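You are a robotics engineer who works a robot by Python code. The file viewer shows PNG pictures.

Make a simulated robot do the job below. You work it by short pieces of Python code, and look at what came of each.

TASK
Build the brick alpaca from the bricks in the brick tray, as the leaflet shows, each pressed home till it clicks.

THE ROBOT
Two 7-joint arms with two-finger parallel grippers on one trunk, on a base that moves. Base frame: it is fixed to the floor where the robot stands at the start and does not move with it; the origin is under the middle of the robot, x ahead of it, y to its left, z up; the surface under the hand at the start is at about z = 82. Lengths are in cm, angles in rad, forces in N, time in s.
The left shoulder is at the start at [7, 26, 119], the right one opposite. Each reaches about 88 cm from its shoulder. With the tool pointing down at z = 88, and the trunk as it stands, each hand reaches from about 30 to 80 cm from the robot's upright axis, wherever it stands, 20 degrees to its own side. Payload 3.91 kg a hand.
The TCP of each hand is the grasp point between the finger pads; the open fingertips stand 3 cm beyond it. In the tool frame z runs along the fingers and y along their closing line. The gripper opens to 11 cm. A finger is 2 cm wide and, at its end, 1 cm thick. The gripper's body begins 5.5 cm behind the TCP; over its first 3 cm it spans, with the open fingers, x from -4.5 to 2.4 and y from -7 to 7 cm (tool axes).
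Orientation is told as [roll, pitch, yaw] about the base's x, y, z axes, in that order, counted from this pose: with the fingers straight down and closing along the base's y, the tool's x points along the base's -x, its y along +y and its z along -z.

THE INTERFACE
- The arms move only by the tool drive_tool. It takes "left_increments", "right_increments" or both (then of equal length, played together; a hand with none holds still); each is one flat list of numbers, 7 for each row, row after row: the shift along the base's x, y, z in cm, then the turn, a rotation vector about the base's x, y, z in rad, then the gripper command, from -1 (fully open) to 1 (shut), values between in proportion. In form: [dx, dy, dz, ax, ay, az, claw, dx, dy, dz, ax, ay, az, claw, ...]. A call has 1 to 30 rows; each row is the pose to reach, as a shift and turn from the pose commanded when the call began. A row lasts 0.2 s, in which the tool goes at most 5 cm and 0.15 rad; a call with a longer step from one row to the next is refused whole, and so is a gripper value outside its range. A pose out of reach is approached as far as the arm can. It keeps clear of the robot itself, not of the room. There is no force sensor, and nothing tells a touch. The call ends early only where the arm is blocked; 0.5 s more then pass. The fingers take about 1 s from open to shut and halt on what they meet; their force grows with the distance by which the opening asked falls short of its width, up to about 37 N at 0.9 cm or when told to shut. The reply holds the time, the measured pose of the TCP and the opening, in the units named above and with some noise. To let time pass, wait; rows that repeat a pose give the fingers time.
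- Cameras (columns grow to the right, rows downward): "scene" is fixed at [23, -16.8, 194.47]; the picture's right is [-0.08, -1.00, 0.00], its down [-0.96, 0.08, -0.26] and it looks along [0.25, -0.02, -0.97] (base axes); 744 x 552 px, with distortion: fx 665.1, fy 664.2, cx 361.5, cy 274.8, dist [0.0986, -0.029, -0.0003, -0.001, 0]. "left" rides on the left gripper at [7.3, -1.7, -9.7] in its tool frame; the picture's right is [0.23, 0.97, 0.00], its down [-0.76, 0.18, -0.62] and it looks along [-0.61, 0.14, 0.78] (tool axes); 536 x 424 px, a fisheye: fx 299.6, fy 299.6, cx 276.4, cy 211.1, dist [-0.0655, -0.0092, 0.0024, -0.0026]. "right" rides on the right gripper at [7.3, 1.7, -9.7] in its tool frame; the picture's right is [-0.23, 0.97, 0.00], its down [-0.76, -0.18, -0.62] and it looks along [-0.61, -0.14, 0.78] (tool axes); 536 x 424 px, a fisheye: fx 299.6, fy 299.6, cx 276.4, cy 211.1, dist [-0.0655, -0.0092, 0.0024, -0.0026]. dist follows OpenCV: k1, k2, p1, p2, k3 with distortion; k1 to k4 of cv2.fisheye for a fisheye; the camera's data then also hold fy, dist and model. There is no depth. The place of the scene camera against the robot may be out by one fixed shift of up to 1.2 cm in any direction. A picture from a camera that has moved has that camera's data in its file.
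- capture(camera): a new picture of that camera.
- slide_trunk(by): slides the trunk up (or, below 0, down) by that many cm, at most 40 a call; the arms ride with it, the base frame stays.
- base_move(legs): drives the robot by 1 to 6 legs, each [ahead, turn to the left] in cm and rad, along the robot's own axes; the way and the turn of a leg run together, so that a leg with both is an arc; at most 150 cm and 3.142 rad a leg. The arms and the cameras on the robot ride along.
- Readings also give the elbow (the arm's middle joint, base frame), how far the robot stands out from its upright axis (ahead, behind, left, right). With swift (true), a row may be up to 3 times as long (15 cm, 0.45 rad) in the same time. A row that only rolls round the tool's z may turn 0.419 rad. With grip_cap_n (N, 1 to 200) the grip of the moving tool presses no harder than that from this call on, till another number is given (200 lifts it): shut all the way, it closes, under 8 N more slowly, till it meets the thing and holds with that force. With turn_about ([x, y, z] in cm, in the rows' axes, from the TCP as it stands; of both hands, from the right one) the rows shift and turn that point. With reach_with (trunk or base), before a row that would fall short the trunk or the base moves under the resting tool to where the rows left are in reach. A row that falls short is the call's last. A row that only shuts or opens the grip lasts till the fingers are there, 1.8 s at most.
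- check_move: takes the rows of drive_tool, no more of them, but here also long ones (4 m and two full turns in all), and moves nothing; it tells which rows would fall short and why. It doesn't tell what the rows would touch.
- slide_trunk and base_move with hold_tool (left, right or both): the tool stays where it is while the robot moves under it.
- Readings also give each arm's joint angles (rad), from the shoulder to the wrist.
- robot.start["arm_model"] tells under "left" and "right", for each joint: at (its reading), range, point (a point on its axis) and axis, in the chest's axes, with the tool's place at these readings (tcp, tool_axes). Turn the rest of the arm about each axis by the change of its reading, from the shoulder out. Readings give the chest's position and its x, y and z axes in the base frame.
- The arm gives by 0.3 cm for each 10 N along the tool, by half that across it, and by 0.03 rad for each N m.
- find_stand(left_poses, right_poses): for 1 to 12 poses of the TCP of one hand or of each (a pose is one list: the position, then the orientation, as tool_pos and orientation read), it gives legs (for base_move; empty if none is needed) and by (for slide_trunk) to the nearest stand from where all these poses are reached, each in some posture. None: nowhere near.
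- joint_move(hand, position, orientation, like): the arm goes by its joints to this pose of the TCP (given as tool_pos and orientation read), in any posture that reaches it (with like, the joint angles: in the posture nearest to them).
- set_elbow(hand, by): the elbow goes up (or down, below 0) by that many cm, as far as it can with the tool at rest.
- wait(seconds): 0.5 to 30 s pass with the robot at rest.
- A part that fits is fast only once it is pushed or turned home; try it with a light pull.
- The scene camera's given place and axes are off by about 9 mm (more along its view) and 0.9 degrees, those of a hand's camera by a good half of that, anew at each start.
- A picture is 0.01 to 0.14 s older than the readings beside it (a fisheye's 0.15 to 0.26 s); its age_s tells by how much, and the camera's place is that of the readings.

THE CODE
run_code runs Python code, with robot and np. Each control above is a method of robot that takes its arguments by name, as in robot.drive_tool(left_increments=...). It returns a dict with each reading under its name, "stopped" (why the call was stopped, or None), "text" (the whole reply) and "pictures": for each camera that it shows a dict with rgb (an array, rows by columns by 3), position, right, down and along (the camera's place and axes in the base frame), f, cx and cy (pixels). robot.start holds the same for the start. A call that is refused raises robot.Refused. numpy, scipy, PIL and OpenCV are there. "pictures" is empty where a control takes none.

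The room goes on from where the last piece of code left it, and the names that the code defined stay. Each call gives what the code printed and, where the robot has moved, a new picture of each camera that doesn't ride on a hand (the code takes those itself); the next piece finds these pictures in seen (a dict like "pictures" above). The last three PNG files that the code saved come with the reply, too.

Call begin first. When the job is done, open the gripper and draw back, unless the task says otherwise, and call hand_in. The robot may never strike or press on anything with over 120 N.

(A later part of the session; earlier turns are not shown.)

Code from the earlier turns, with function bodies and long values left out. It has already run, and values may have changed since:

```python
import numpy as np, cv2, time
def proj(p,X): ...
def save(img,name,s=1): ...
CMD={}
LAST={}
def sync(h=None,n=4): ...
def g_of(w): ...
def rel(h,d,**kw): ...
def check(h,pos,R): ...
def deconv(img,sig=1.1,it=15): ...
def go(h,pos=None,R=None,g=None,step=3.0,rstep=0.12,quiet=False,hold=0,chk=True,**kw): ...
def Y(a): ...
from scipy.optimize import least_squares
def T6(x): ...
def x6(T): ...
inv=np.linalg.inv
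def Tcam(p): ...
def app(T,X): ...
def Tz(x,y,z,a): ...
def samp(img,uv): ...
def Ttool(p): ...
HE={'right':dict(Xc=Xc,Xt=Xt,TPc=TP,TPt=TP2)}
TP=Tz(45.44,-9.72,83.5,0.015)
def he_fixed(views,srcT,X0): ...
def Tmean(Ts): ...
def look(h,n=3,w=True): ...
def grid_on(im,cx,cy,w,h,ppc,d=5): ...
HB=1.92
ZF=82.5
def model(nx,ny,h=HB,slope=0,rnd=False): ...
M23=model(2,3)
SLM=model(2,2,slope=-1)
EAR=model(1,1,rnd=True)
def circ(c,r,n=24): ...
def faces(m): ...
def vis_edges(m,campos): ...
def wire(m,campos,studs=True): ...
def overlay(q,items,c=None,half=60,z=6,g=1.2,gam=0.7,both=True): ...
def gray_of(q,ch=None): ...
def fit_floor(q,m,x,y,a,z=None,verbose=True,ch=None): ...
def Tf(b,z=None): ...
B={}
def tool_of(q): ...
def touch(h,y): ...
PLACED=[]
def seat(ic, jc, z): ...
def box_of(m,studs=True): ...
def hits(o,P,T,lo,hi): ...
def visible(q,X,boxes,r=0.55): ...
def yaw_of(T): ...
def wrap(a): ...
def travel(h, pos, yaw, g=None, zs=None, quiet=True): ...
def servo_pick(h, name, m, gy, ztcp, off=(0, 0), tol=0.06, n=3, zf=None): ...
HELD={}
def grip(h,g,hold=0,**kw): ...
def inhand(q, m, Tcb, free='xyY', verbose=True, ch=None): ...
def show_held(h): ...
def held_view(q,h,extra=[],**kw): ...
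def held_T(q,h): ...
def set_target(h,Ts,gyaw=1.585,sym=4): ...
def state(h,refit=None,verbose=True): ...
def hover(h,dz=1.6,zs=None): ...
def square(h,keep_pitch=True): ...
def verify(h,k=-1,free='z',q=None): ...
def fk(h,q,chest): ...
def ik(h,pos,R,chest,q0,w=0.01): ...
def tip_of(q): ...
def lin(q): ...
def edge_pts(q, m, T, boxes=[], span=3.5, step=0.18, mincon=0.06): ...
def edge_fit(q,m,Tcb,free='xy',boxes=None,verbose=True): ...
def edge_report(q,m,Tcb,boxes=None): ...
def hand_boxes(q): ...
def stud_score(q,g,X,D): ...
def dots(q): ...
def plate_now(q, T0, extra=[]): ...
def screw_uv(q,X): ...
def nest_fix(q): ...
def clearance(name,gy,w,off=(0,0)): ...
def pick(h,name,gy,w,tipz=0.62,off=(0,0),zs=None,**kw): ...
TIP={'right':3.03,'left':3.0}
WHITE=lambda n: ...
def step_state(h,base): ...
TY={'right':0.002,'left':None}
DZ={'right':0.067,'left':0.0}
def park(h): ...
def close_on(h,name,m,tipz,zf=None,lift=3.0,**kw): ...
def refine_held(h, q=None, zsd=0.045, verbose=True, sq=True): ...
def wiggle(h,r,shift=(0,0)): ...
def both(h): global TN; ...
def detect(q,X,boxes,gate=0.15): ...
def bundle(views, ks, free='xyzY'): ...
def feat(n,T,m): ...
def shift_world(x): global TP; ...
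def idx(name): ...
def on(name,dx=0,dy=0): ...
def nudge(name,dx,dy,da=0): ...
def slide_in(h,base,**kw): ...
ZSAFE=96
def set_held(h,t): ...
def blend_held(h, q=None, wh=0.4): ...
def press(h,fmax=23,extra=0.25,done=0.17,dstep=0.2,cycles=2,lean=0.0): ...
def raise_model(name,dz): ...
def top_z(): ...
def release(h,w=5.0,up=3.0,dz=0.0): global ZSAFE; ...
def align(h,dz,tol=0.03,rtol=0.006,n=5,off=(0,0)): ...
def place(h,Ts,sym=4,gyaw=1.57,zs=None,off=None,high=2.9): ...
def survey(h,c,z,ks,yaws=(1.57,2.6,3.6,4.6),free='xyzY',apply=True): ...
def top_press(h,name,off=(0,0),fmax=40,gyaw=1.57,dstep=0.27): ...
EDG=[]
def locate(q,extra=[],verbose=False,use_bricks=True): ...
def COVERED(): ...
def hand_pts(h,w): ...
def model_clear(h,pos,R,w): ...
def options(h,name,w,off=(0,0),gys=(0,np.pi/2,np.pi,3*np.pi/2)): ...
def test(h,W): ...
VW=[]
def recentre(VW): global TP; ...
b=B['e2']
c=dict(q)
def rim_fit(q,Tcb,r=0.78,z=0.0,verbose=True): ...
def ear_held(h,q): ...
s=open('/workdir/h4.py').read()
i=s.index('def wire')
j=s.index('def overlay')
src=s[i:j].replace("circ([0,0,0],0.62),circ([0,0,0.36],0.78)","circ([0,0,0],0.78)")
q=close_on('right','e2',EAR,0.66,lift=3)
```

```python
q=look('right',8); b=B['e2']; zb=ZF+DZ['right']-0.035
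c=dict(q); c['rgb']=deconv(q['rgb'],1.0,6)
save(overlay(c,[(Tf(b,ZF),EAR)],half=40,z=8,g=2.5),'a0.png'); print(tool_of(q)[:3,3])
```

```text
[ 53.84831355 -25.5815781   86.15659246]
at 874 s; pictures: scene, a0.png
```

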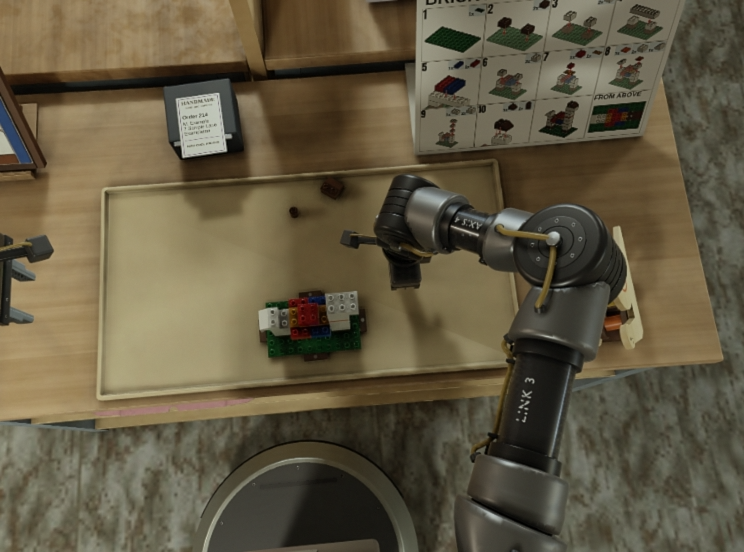

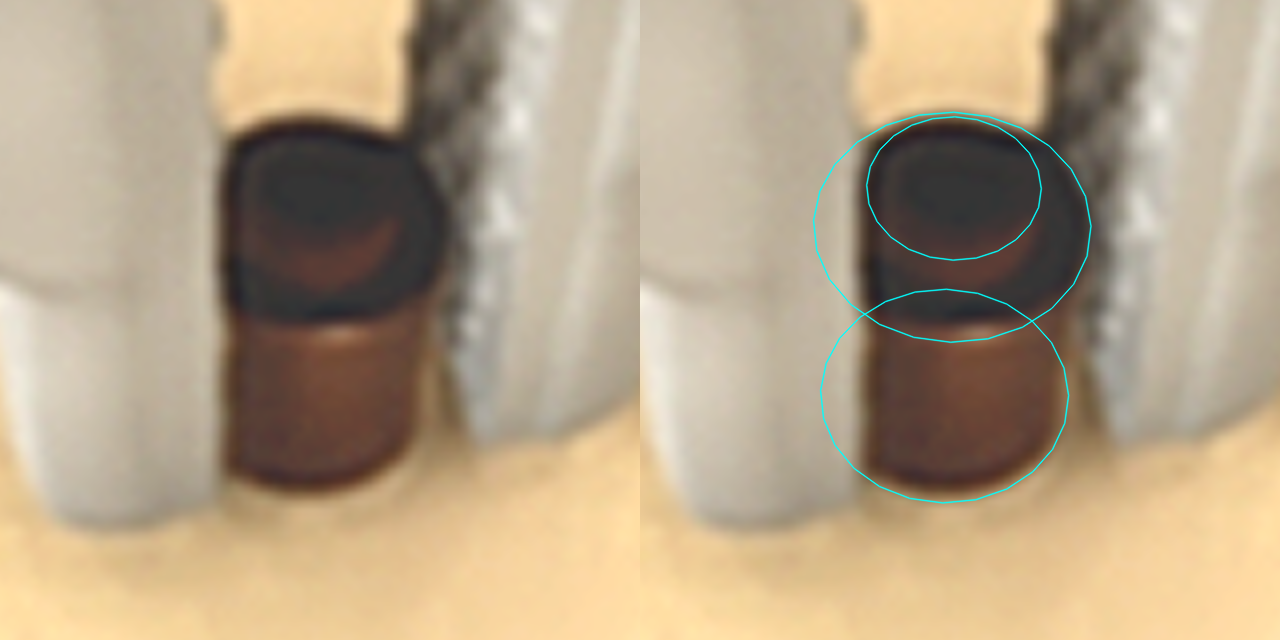

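```python
s=open('/workdir/h5.py').read(); i=s.rindex('def rim_fit'); j=s.index('def ear_held',i)
src=s[i:j].replace("z=0.0,verbose=True","z=0.0,far=False,verbose=True").replace("A=a0+np.linspace(-1.15,1.15,24)","A=a0+np.pi*far+np.linspace(-1.15,1.15,24)*(0.45 if far else 1)").replace("loss='soft_l1',f_scale=0.3); T=T@Tz","loss='soft_l1',f_scale=0.3) if not far else least_squares(lambda v:np.r_[((proj(q,app(T@Tz(v[0],v[1],0,0),P))-uv)*n).sum(1),20*v],[0,0]); T=T@Tz")
src+='''
def ear_take(h,name,z1,z2,q):
    Xt=HE[h]['Xt']; Tt=tool_of(q); b=B[name]; zb=ZF+DZ[h]+(z2-z1)/2
    HELD[h]=dict(name=name,m=EAR,Tcb=inv(Tcam(q))@Tf(b,zb)); H=HELD[h]; H['z0']=(Xt@H['Tcb'])[2,3]; square(h); t=(Xt@H['Tcb'])[:3,3]; set_held(h,[t[0],TY[h],t[2]])
def ear_held(h,q):
    H=HELD[h]; Xt=HE[h]['Xt']
    a=(Xt@rim_fit(q,H['Tcb']))[:3,3]; b=(Xt@rim_fit(q,H['Tcb'],z=HB,far=True))[:3,3]; print('near rim',a.round(3),'far rim',b.round(3))
    t=0.6*a+0.4*b; t[1]=0.25*a[1]+0.75*TY[h]; set_held(h,t); H['q']=q
'''
open('/workdir/h5.py','a').write('\n'+src); exec(src)
ear_take('right','e2',86.23,86.16,q); ear_held('right',q)
rel('right',[0,0,3],quiet=True,step=1); q=look('right',8); ear_held('right',q); print(q['w'])
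save(held_view(q,'right',half=40,z=8,g=2.0),'a0.png')
```

```text
held e2 in tool axes [-0.03   0.002  3.625] angles [ 0.0004 -0.     -1.5708]
rim: n 15 res 0.11 change [-0.015 -0.007]
rim: n 20 res 0.06 change [-0.029 -0.018]
near rim [-0.023  0.017  3.625] far rim [-0.012  0.031  3.625]
held e2 in tool axes [-0.018  0.006  3.625] angles [ 0.0004 -0.     -1.5708]
rim: n 15 res 0.04 change [-0.013  0.033]
rim: n 20 res 0.06 change [-0.023 -0.011]
near rim [-0.052  0.019  3.625] far rim [-0.008  0.029  3.625]
held e2 in tool axes [-0.034  0.006  3.625] angles [ 0.0004  0.     -1.5708]
1.43
at 875 s; pictures: scene, a0.png
```

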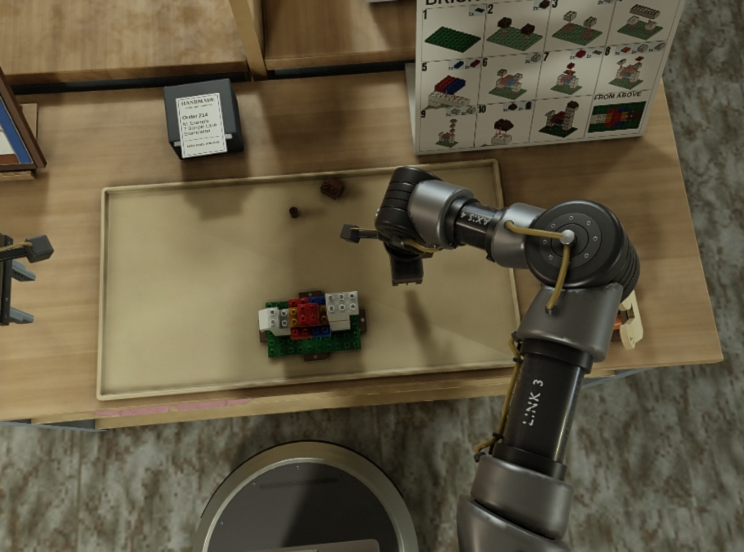

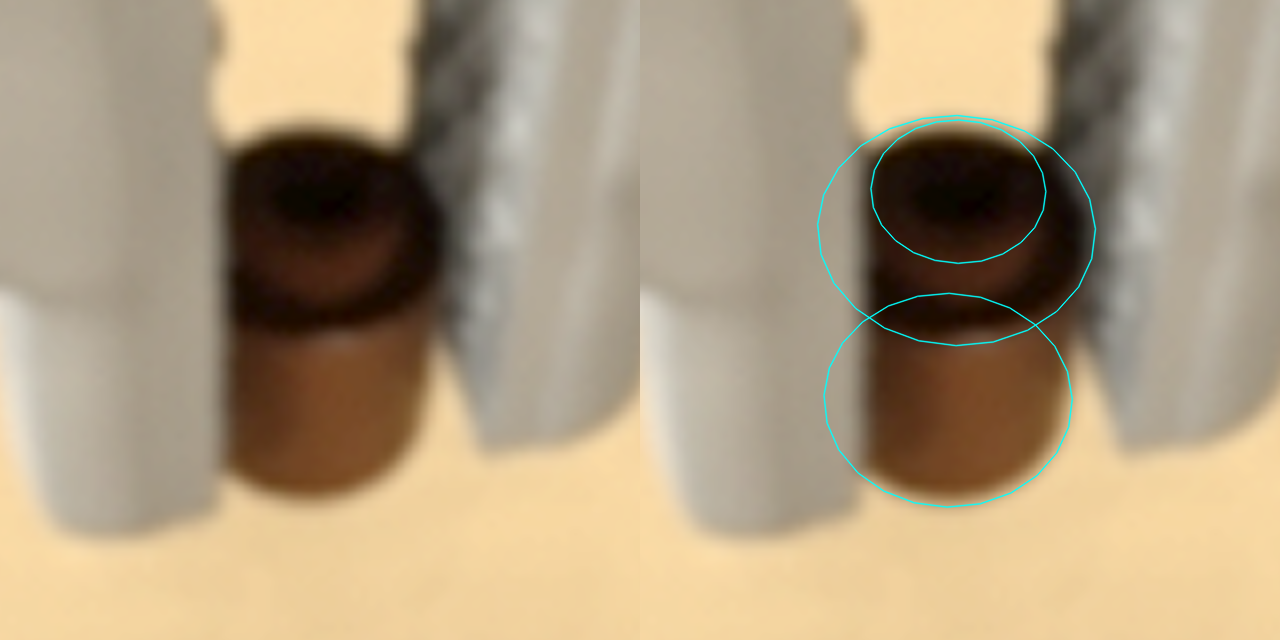

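```python
UP=T6([0,0,0,0,0.007,0]); H=HELD['right']; print(ZSAFE)
set_target('right',on('w23',-0.5,1)@UP,3.14,4); hover('right',1.6); q,e,er=align('right',1.0,tol=0.08,n=3); print(q['ne'],q.get('eres'),q['shift'].round(3))
q,e,er=align('right',0.68,tol=0.03,n=7)
save(dots(q),'a1.png'); save(held_view(q,'right',[(PLACED[idx('w23')][1],M23)],half=80,z=4,g=1.2),'a0.png')
```

```text
105.21500000000003
tool at seat [ 44.53 -13.76 102.76] yaw 3.140
  brick-seat [-0.066 -0.113  1.645] [-0.003   0.0011  0.0096] studs 31 res 0.30 z over cmd 0.05 read z 104.40 w 1.43
  brick-seat [ 0.117 -0.007  1.106] [-0.0024  0.0017  0.0001] studs 28 res 0.26 z over cmd 0.10 read z 103.87 w 1.43
  brick-seat [0.038 0.014 0.975] [-0.0026  0.0013  0.0012] studs 28 res 0.29 z over cmd 0.03 read z 103.81 w 1.43
74 0.3217017422128237 [-0.053 -0.082  0.039 -0.     0.    -0.001]
  brick-seat [0.046 0.011 0.976] [-0.0022  0.0026  0.0006] studs 26 res 0.31 z over cmd 0.03 read z 103.81 w 1.43
  brick-seat [-0.038  0.031  0.749] [-0.0018  0.0036 -0.0015] studs 29 res 0.26 z over cmd 0.05 read z 103.38 w 1.43
  brick-seat [ 0.01  -0.052  0.717] [-0.002   0.0033 -0.0018] studs 30 res 0.30 z over cmd 0.05 read z 103.42 w 1.43
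  brick-seat [0.06  0.066 0.717] [-0.0034  0.0027  0.0003] studs 29 res 0.30 z over cmd 0.07 read z 103.46 w 1.43
  brick-seat [-0.065 -0.028  0.641] [-0.0029  0.0019  0.0004] studs 26 res 0.31 z over cmd 0.02 read z 103.37 w 1.43
  brick-seat [0.04  0.015 0.651] [-0.0021  0.0028 -0.0004] studs 28 res 0.32 z over cmd 0.01 read z 103.49 w 1.43
  brick-seat [-0.019  0.034  0.681] [-0.0031  0.0022  0.0008] studs 31 res 0.37 z over cmd 0.02 read z 103.39 w 1.43
at 890 s; pictures: scene, a1.png, a0.png
```

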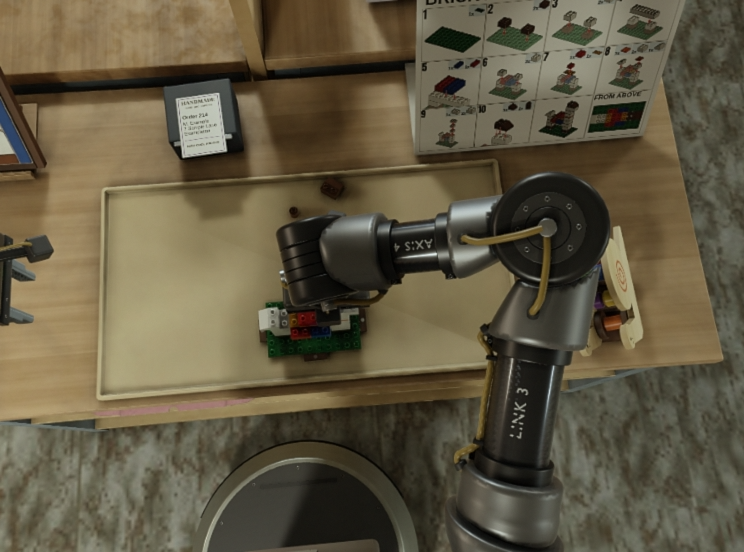

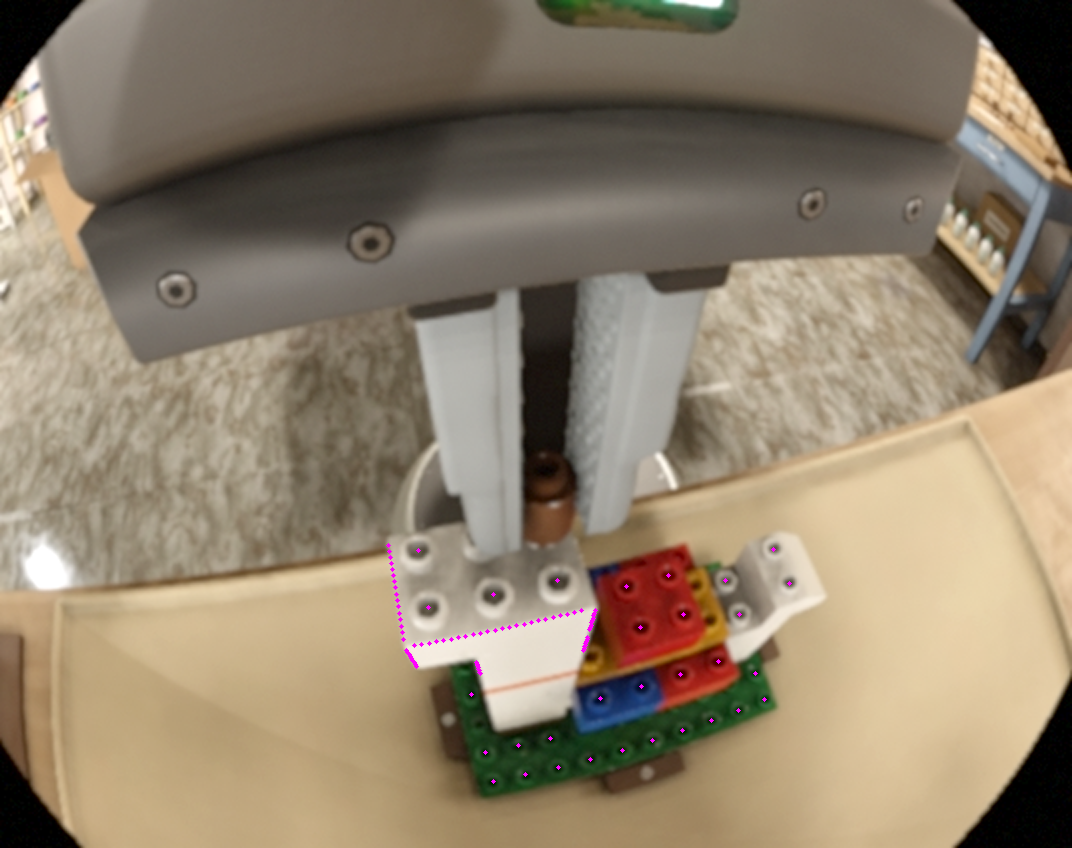

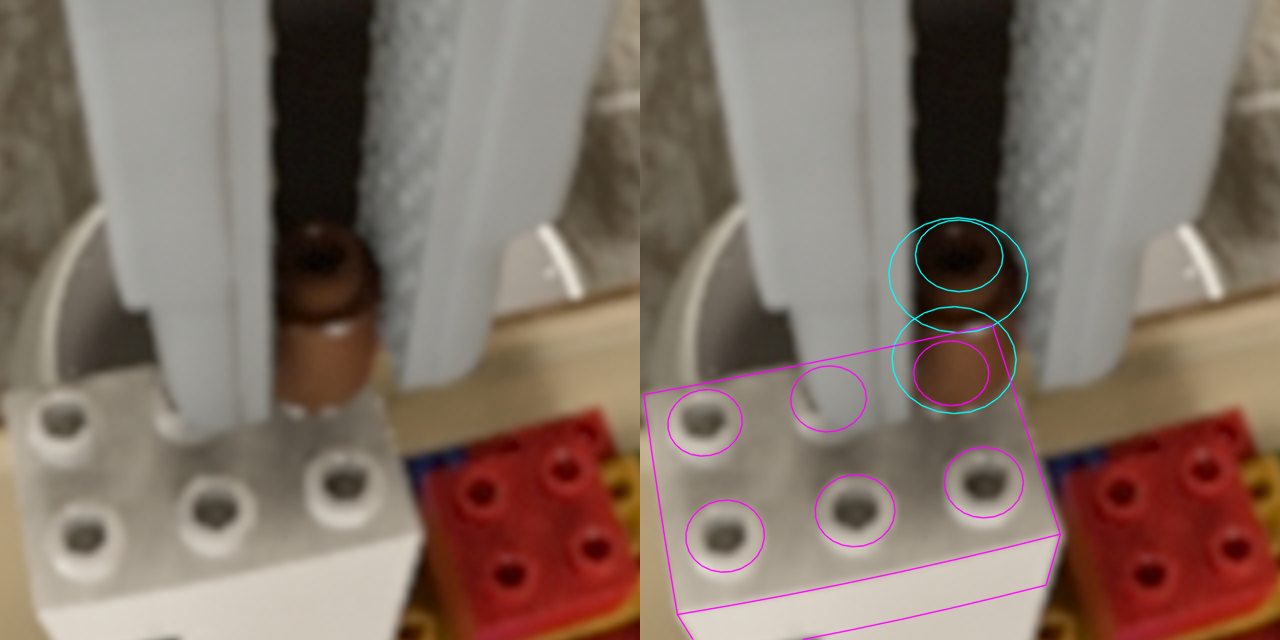

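```python
ok,q=press('right',fmax=12,dstep=0.12,extra=0.2); print(ok)
save(held_view(q,'right',[(PLACED[idx('w23')][1],M23)],half=64,z=5,g=1.2),'a0.png')
```

```text
z 0.530 xy [-0.023 -0.061] [-0.002  0.003 -0.001] F~-1 n 29 res 0.30
  z 0.525 xy [ 0.022 -0.016] [-0.002  0.003 -0.001] F~2 n 29 res 0.29
  z 0.391 xy [0.017 0.011] [-0.002  0.003 -0.001] F~2 n 31 res 0.33
  z 0.359 xy [0.017 0.012] [-0.002  0.002  0.   ] F~4 n 28 res 0.32
  z 0.260 xy [0.022 0.019] [-0.002  0.002  0.   ] F~5 n 29 res 0.28
  z 0.152 xy [0.029 0.017] [-0.001  0.004 -0.001] F~5 n 30 res 0.31
  z 0.097 xy [0.034 0.02 ] [-0.001  0.003 -0.001] F~10 n 32 res 0.26
  z 0.096 xy [0.034 0.02 ] [-0.001  0.002 -0.001] F~17 n 33 res 0.30
  seated pose in tool axes [-0.069  0.026  3.721]
True
at 898 s; pictures: scene, a0.png
```

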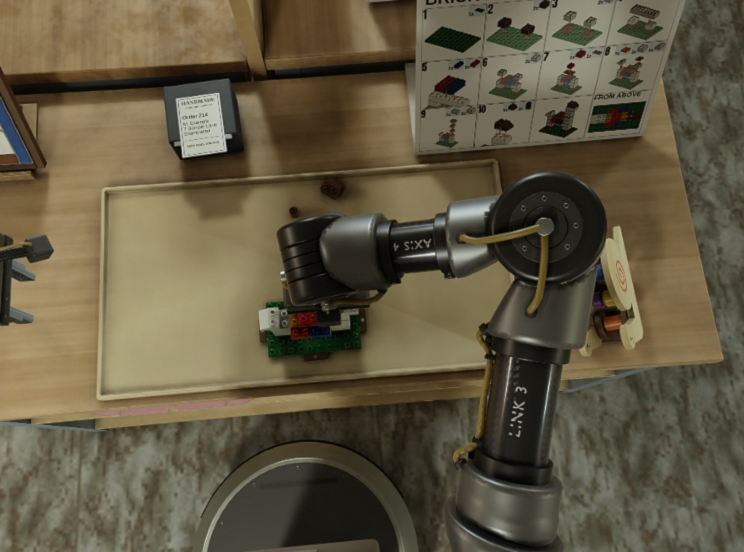

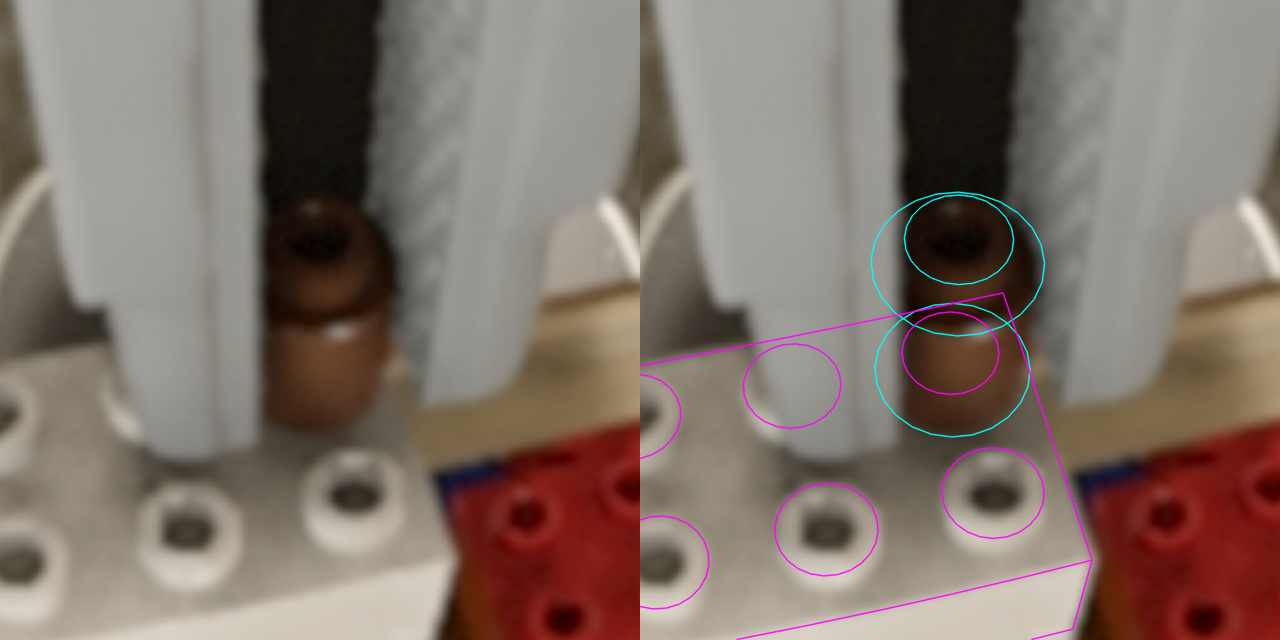

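```python
release('right',w=3.0,up=3.5,dz=0.05); q=verify('right',-1,'z')
save(overlay(q,[PLACED[-1][1:],PLACED[idx('w23')][1:]],half=64,z=5,g=1.2),'a0.png')
go('right',[47,-13,108],quiet=True); go('right',[58,-11,110],Y(2.2),quiet=True)
r=robot.slide_trunk(by=-11); sync(); print(r['chest position'],CMD['right'][0],CMD['left'][0])
B['e1'][2]=0; b=B['e1']
def near_to(h,pos,yaw,g):
    go(h,[pos[0],pos[1],CMD[h][0][2]],Y(yaw),g=g,quiet=True,step=2); go(h,pos,quiet=True,step=2)
near_to('right',[b[0],b[1],89.0],np.pi/2,g_of(3.0))
servo_pick('right','e1',EAR,np.pi/2,88.6,tol=0.05,n=4)
```

```text
check e2 studs 28 in hand: n 1 res 0.17 change [ 0.    -0.    -0.043 -0.     0.    -0.   ]
[-0.09, -0.2, 114.52] [ 58.06 -11.    99.02] [47.88 26.81 99.09]
fit x 66.28 y -7.77 yaw 0.000 score 0.74 n 1/1 res 0.000 scale 1.000
  err [ 0.17  0.11 -0.13] [-0.     0.001 -0.004]
fit x 66.14 y -7.72 yaw 0.000 score 0.72 n 1/1 res 0.000 scale 1.000
  err [-0.04  0.03 -0.06] [-0.001  0.001 -0.004]
at 911 s; pictures: scene, a0.png
```

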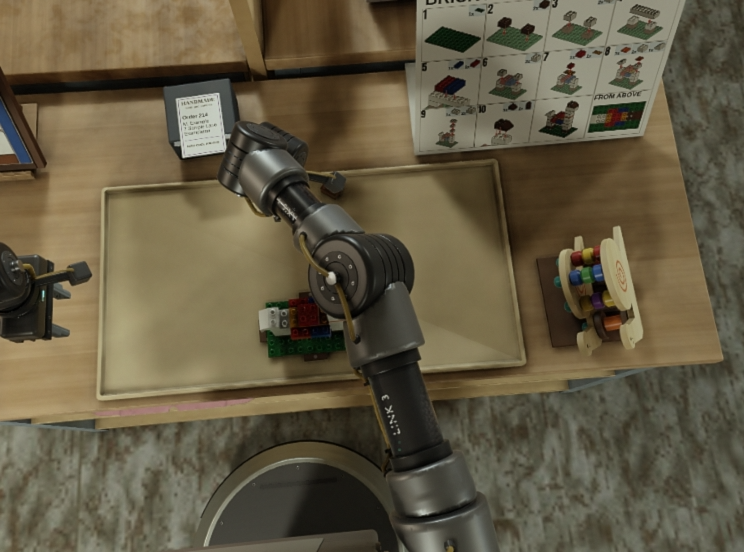

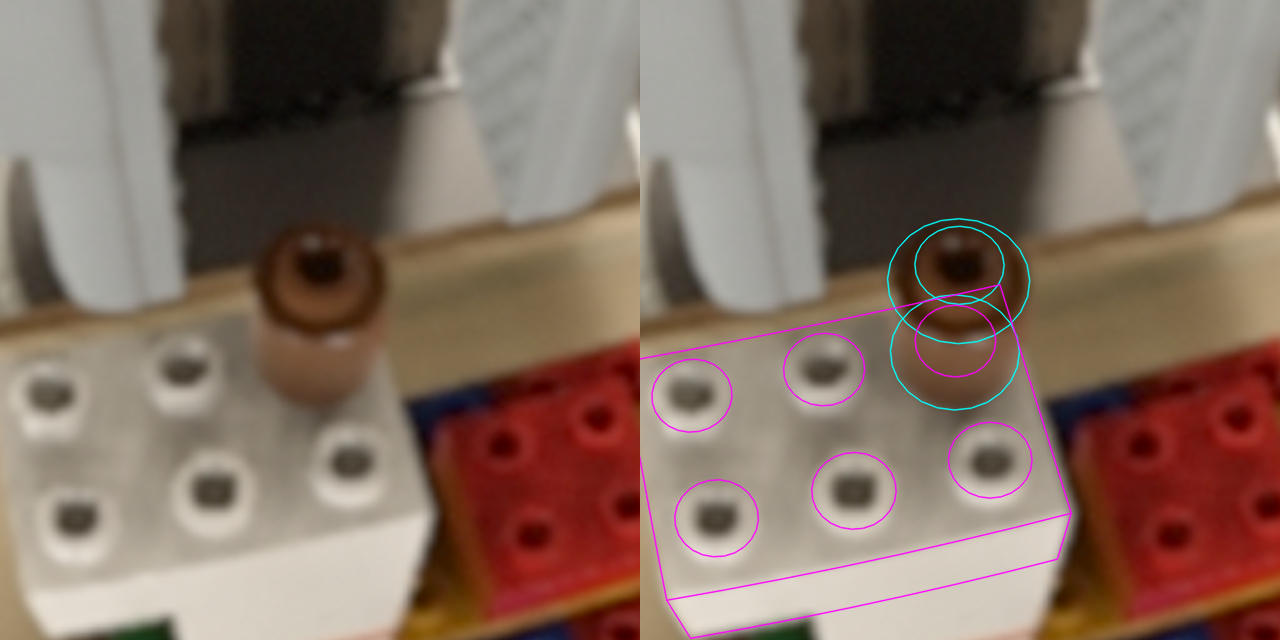

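```python
print('elbow',LAST['r']['right_elbow'],'model top',top_z())
assert LAST['r']['right_elbow'][2]>114
def ear_close(h,name,tipz=0.7):
    z=ZF+DZ[h]+tipz+TIP[h]-0.03; q=look(h); go(h,CMD[h][0]+[0,0,z-tool_of(q)[2,3]],step=1.0,quiet=True)
    q=look(h); e=z-tool_of(q)[2,3]
    if abs(e)>0.1: rel(h,[0,0,e],quiet=True); q=look(h)
    z1=tool_of(q)[2,3]; B[name]=fit_floor(q,EAR,*B[name]); grip(h,1.0); q=look(h,6); z2=tool_of(q)[2,3]; print('TCP',z1,z2,'w',q['w'],'elbow',LAST['r'][h+'_elbow'])
    ear_take(h,name,z1,z2,q); ear_held(h,q); rel(h,[0,0,3],quiet=True,step=1); q=look(h,8); ear_held(h,q); return q
q=ear_close('right','e1')
save(held_view(q,'right',half=40,z=8,g=2.0),'a0.png')
```

```text
elbow [43.64, -18.3, 119.68] model top 101.56392071687114
fit x 66.30 y -7.78 yaw 0.000 score 0.72 n 1/1 res 0.000 scale 1.000
TCP 86.26156720073459 86.3189217962317 w 1.4 elbow [44.07, -18.09, 117.8]
held e1 in tool axes [0.01  0.002 3.723] angles [-0.0004  0.     -1.5708]
rim: n 15 res 0.56 change [-0.055 -0.099]
rim: n 20 res 0.27 change [ 0.028 -0.078]
near rim [0.108 0.057 3.723] far rim [ 0.088 -0.026  3.723]
held e1 in tool axes [0.1   0.016 3.723] angles [-0.0004  0.     -1.5708]
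rim: n 15 res 0.11 change [0.008 0.085]
rim: n 20 res 0.26 change [0.006 0.025]
near rim [0.015 0.008 3.723] far rim [0.075 0.01  3.723]
held e1 in tool axes [0.039 0.003 3.723] angles [-0.0004  0.     -1.5708]
at 916 s; pictures: scene, a0.png
```

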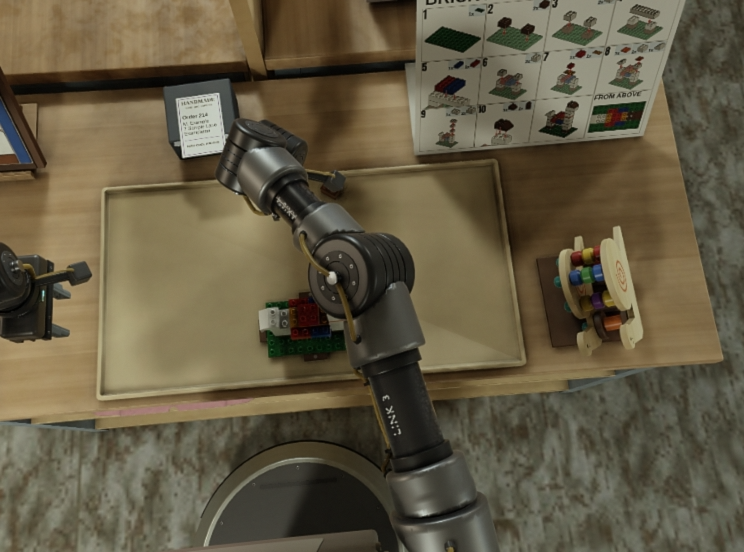

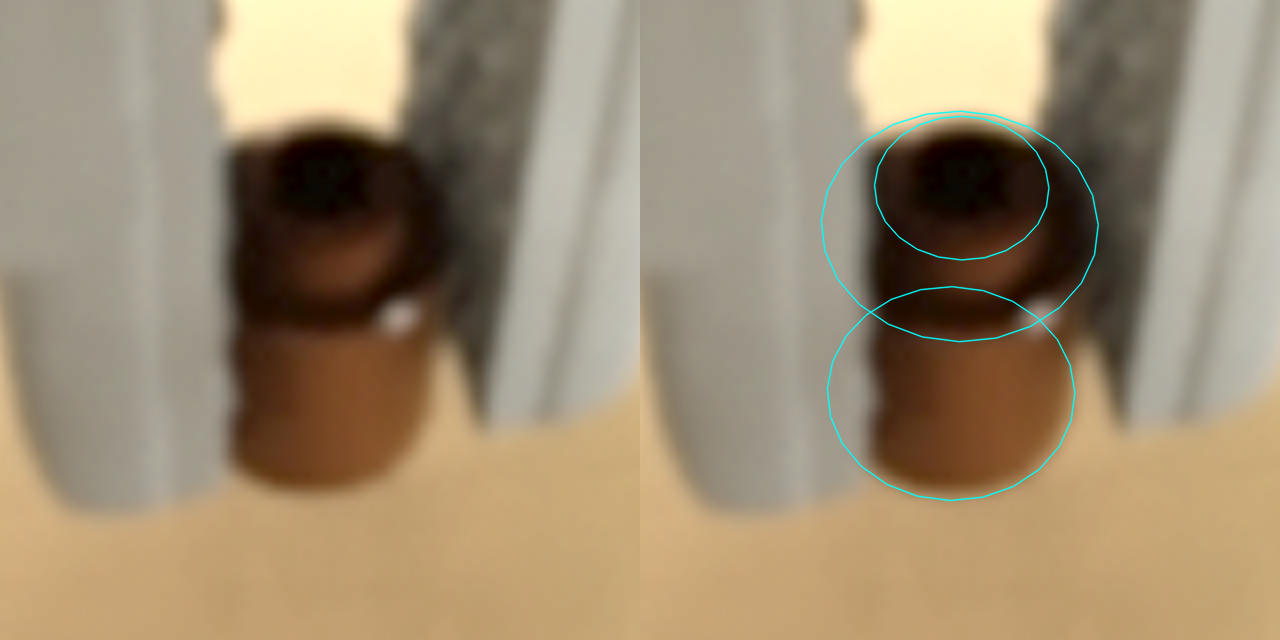

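```python
go('right',[63,-9,98],quiet=True,step=2); r=robot.slide_trunk(by=11); sync(); print(r['chest position'],CMD['right'][0],ZSAFE)
H=HELD['right']
q=place('right',on('w23',0.5,1)@UP,sym=4,gyaw=3.14,off=(0.22,0),high=3.0)
save(held_view(q,'right',[(PLACED[idx('w23')][1],M23)],half=64,z=5,g=1.2),'a1.png')
ok,q=press('right',fmax=12,dstep=0.12,extra=0.2); print(ok)
save(held_view(q,'right',[(PLACED[idx('w23')][1],M23)],half=64,z=5,g=1.2),'a0.png')
```

```text
[0.06, -0.01, 125.52] [ 62.93  -8.88 108.97] 107.06392071687114
tool at seat [ 46.06 -13.77 102.87] yaw 3.140
  brick-seat [ 0.155 -0.105  2.999] [-0.0015  0.0082 -0.0007] studs 22 res 0.27 z over cmd -0.00 read z 105.79 w 1.4
  brick-seat [ 0.192 -0.049  2.993] [-0.0042  0.0057  0.0008] studs 21 res 0.32 z over cmd -0.01 read z 105.93 w 1.4
  brick-seat [ 0.26  -0.064  0.722] [ 0.0002  0.0069 -0.0007] studs 26 res 0.41 z over cmd -0.08 read z 103.49 w 1.4
  brick-seat [ 0.262 -0.066  0.735] [-0.0005  0.0068 -0.0003] studs 26 res 0.41 z over cmd -0.06 read z 103.49 w 1.4
  brick-seat [ 0.068 -0.045  0.682] [-0.0011 -0.0014  0.    ] studs 24 res 0.36 z over cmd -0.09 read z 103.46 w 1.4
  brick-seat [ 0.073 -0.044  0.686] [-0.0008 -0.001  -0.0011] studs 23 res 0.36 z over cmd -0.08 read z 103.46 w 1.4
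  brick-seat [-0.039  0.04   0.627] [-0.0047 -0.002  -0.0002] studs 24 res 0.40 z over cmd -0.14 read z 103.54 w 1.4
  brick-seat [-0.038  0.039  0.626] [-0.0047 -0.002  -0.0002] studs 24 res 0.40 z over cmd -0.17 read z 103.54 w 1.4
  brick-seat [ 0.014 -0.023  0.758] [-0.0021 -0.0022  0.0013] studs 25 res 0.32 z over cmd -0.07 read z 103.65 w 1.4
  z 0.635 xy [ 0.024 -0.015] [-0.001 -0.001 -0.   ] F~-0 n 23 res 0.31
  z 0.534 xy [-0.004  0.003] [-0.002  0.    -0.   ] F~-0 n 26 res 0.35
  z 0.416 xy [0.034 0.011] [-0.003 -0.    -0.001] F~-0 n 25 res 0.32
  z 0.349 xy [0.02  0.014] [-0.002 -0.    -0.   ] F~1 n 28 res 0.33
  z 0.336 xy [0.014 0.006] [-0.003 -0.     0.003] F~4 n 26 res 0.30
  z 0.250 xy [0.01  0.014] [-0.004 -0.003  0.003] F~5 n 28 res 0.34
  z 0.128 xy [0.003 0.016] [-0.005 -0.001  0.003] F~5 n 27 res 0.33
  z 0.047 xy [0.02  0.015] [-0.004 -0.001  0.003] F~9 n 28 res 0.36
  z 0.004 xy [-0.074  0.015] [-0.006 -0.007  0.001] F~15 n 25 res 0.36
  z 0.042 xy [0.03  0.021] [-0.004 -0.    -0.001] F~23 n 26 res 0.31
  seated pose in tool axes [0.01  0.024 3.765]
True
at 943 s; pictures: scene, a1.png, a0.png
```

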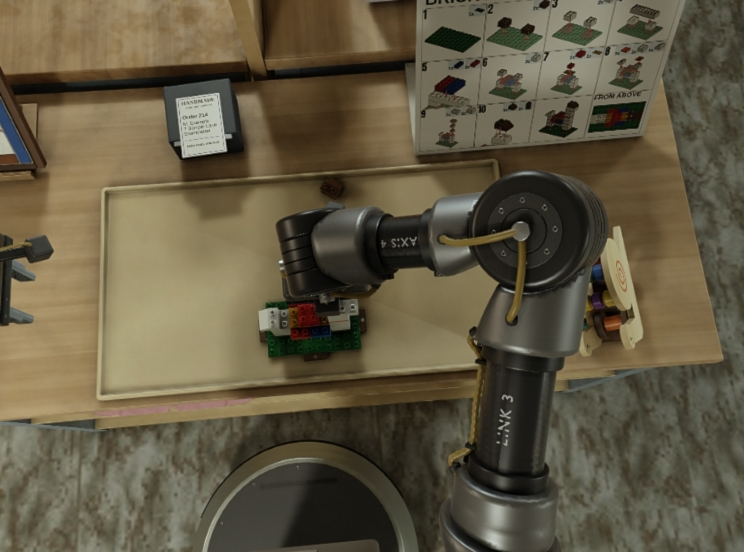

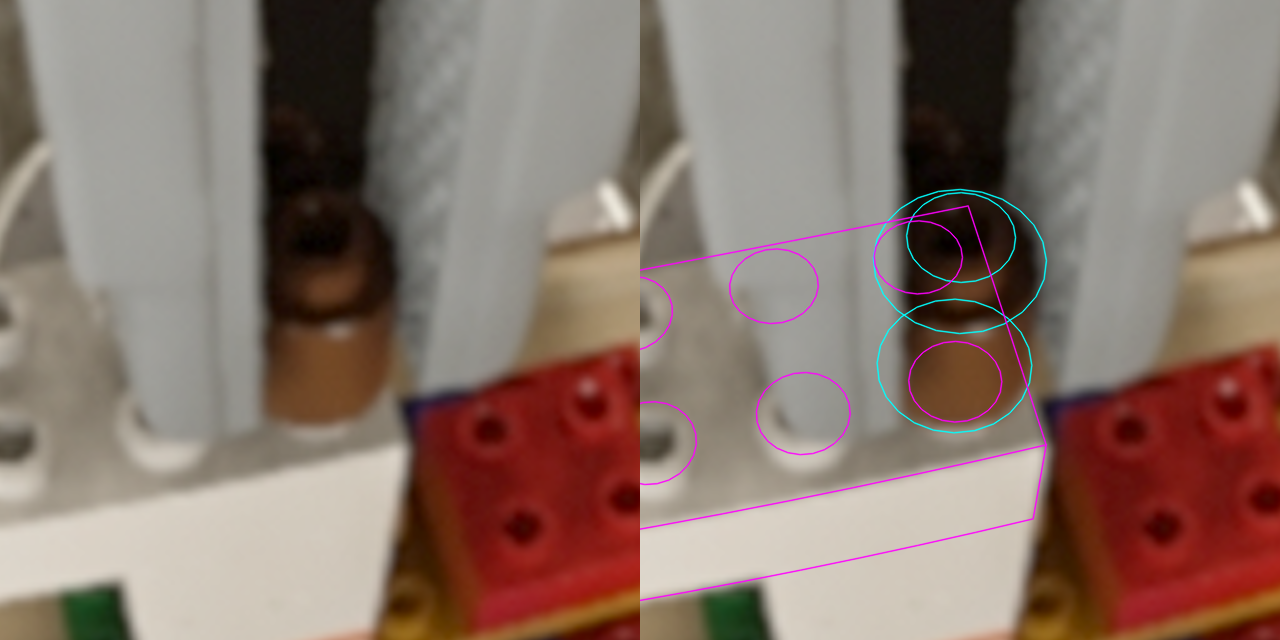

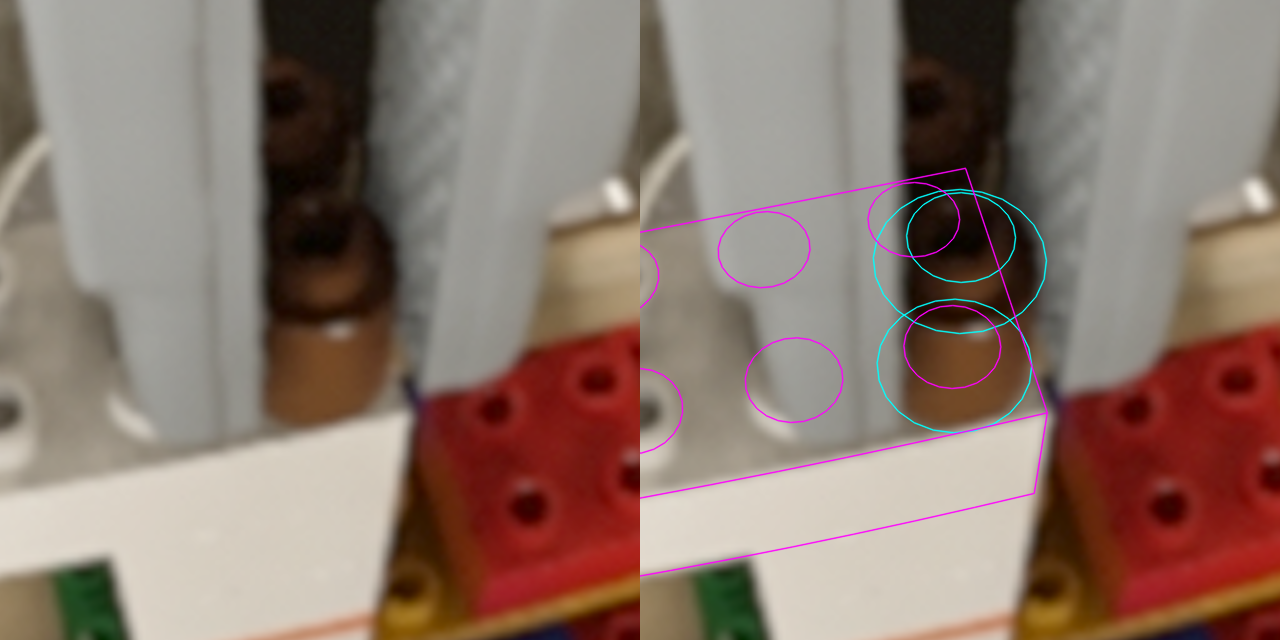

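```python
release('right',w=3.0,up=3.5,dz=0.04); q=verify('right',-1,'z'); verify('right',-2,'z',q)
save(overlay(q,[PLACED[-1][1:],PLACED[-2][1:],PLACED[idx('w23')][1:]],half=64,z=5,g=1.2),'a0.png')
go('right',[47,-14,109],quiet=True); go('right',[60,-17,112],Y(2.5),quiet=True)
r=robot.slide_trunk(by=-14); sync(); print(r['chest position'],CMD['right'][0],CMD['left'][0],r['right_elbow'])
b=B['bsl']; c=app(Tf(b),[0,0.7,0])[0]
print(ik('right',np.array([c[0],c[1],86.9]),Y(b[2]+np.pi/2),np.array(r['chest position']),np.array(r['right_joint angles'])))
near_to('right',[c[0]-0.3,c[1],90.0],b[2]+np.pi/2,g_of(4.4)); q=look('right',6); print(LAST['r']['right_elbow'])
B['bsl']=fit_floor(q,SLM,*b)
save(overlay(q,[(Tf(B['bsl']),SLM)],half=80,z=4,g=1.6),'a1.png')
print(check('right',[c[0],c[1],86.9],Y(b[2]+np.pi/2)))
```

```text
check e1 studs 24 in hand: n 1 res 0.16 change [ 0.    -0.     0.003  0.    -0.     0.   ]
check e2 studs 24 in hand: n 1 res 0.09 change [-0.    -0.    -0.045  0.    -0.    -0.   ]
[0.02, 0.03, 111.6] [ 59.96 -17.12  97.89] [48.03 26.92 95.97] [40.04, -31.62, 129.28]
(array([ 1.78962719, -0.10450193, -2.56563   ,  0.70968806, -0.9360496 ,  0.88054691,  0.07363246]), np.float64(3.099469212779732e-05), array([ 44.12935114, -20.33677909, 117.21152293]))
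right hand would fall short: row 5 (row 5: joint 3 at its end (1 is at the shoulder); short by 0.7 cm and 0.0 rad; another posture of the arm reaches the last pose; with reach_with the robot looks for a place from which the rows are in reach)
Traceback (most recent call last):
  File "code99", line 8, in <module>
    near_to('right',[c[0]-0.3,c[1],90.0],b[2]+np.pi/2,g_of(4.4)); q=look('right',6); print(LAST['r']['right_elbow'])
    ~~~~~~~^^^^^^^^^^^^^^^^^^^^^^^^^^^^^^^^^^^^^^^^^^^^^^^^^^^^^
  File "code96", line 8, in near_to
    go(h,[pos[0],pos[1],CMD[h][0][2]],Y(yaw),g=g,quiet=True,step=2); go(h,pos,quiet=True,step=2)
    ~~^^^^^^^^^^^^^^^^^^^^^^^^^^^^^^^^^^^^^^^^^^^^^^^^^^^^^^^^^^^^^
RuntimeError: not in reach; nothing moved
at 950 s; pictures: scene, a0.png
```

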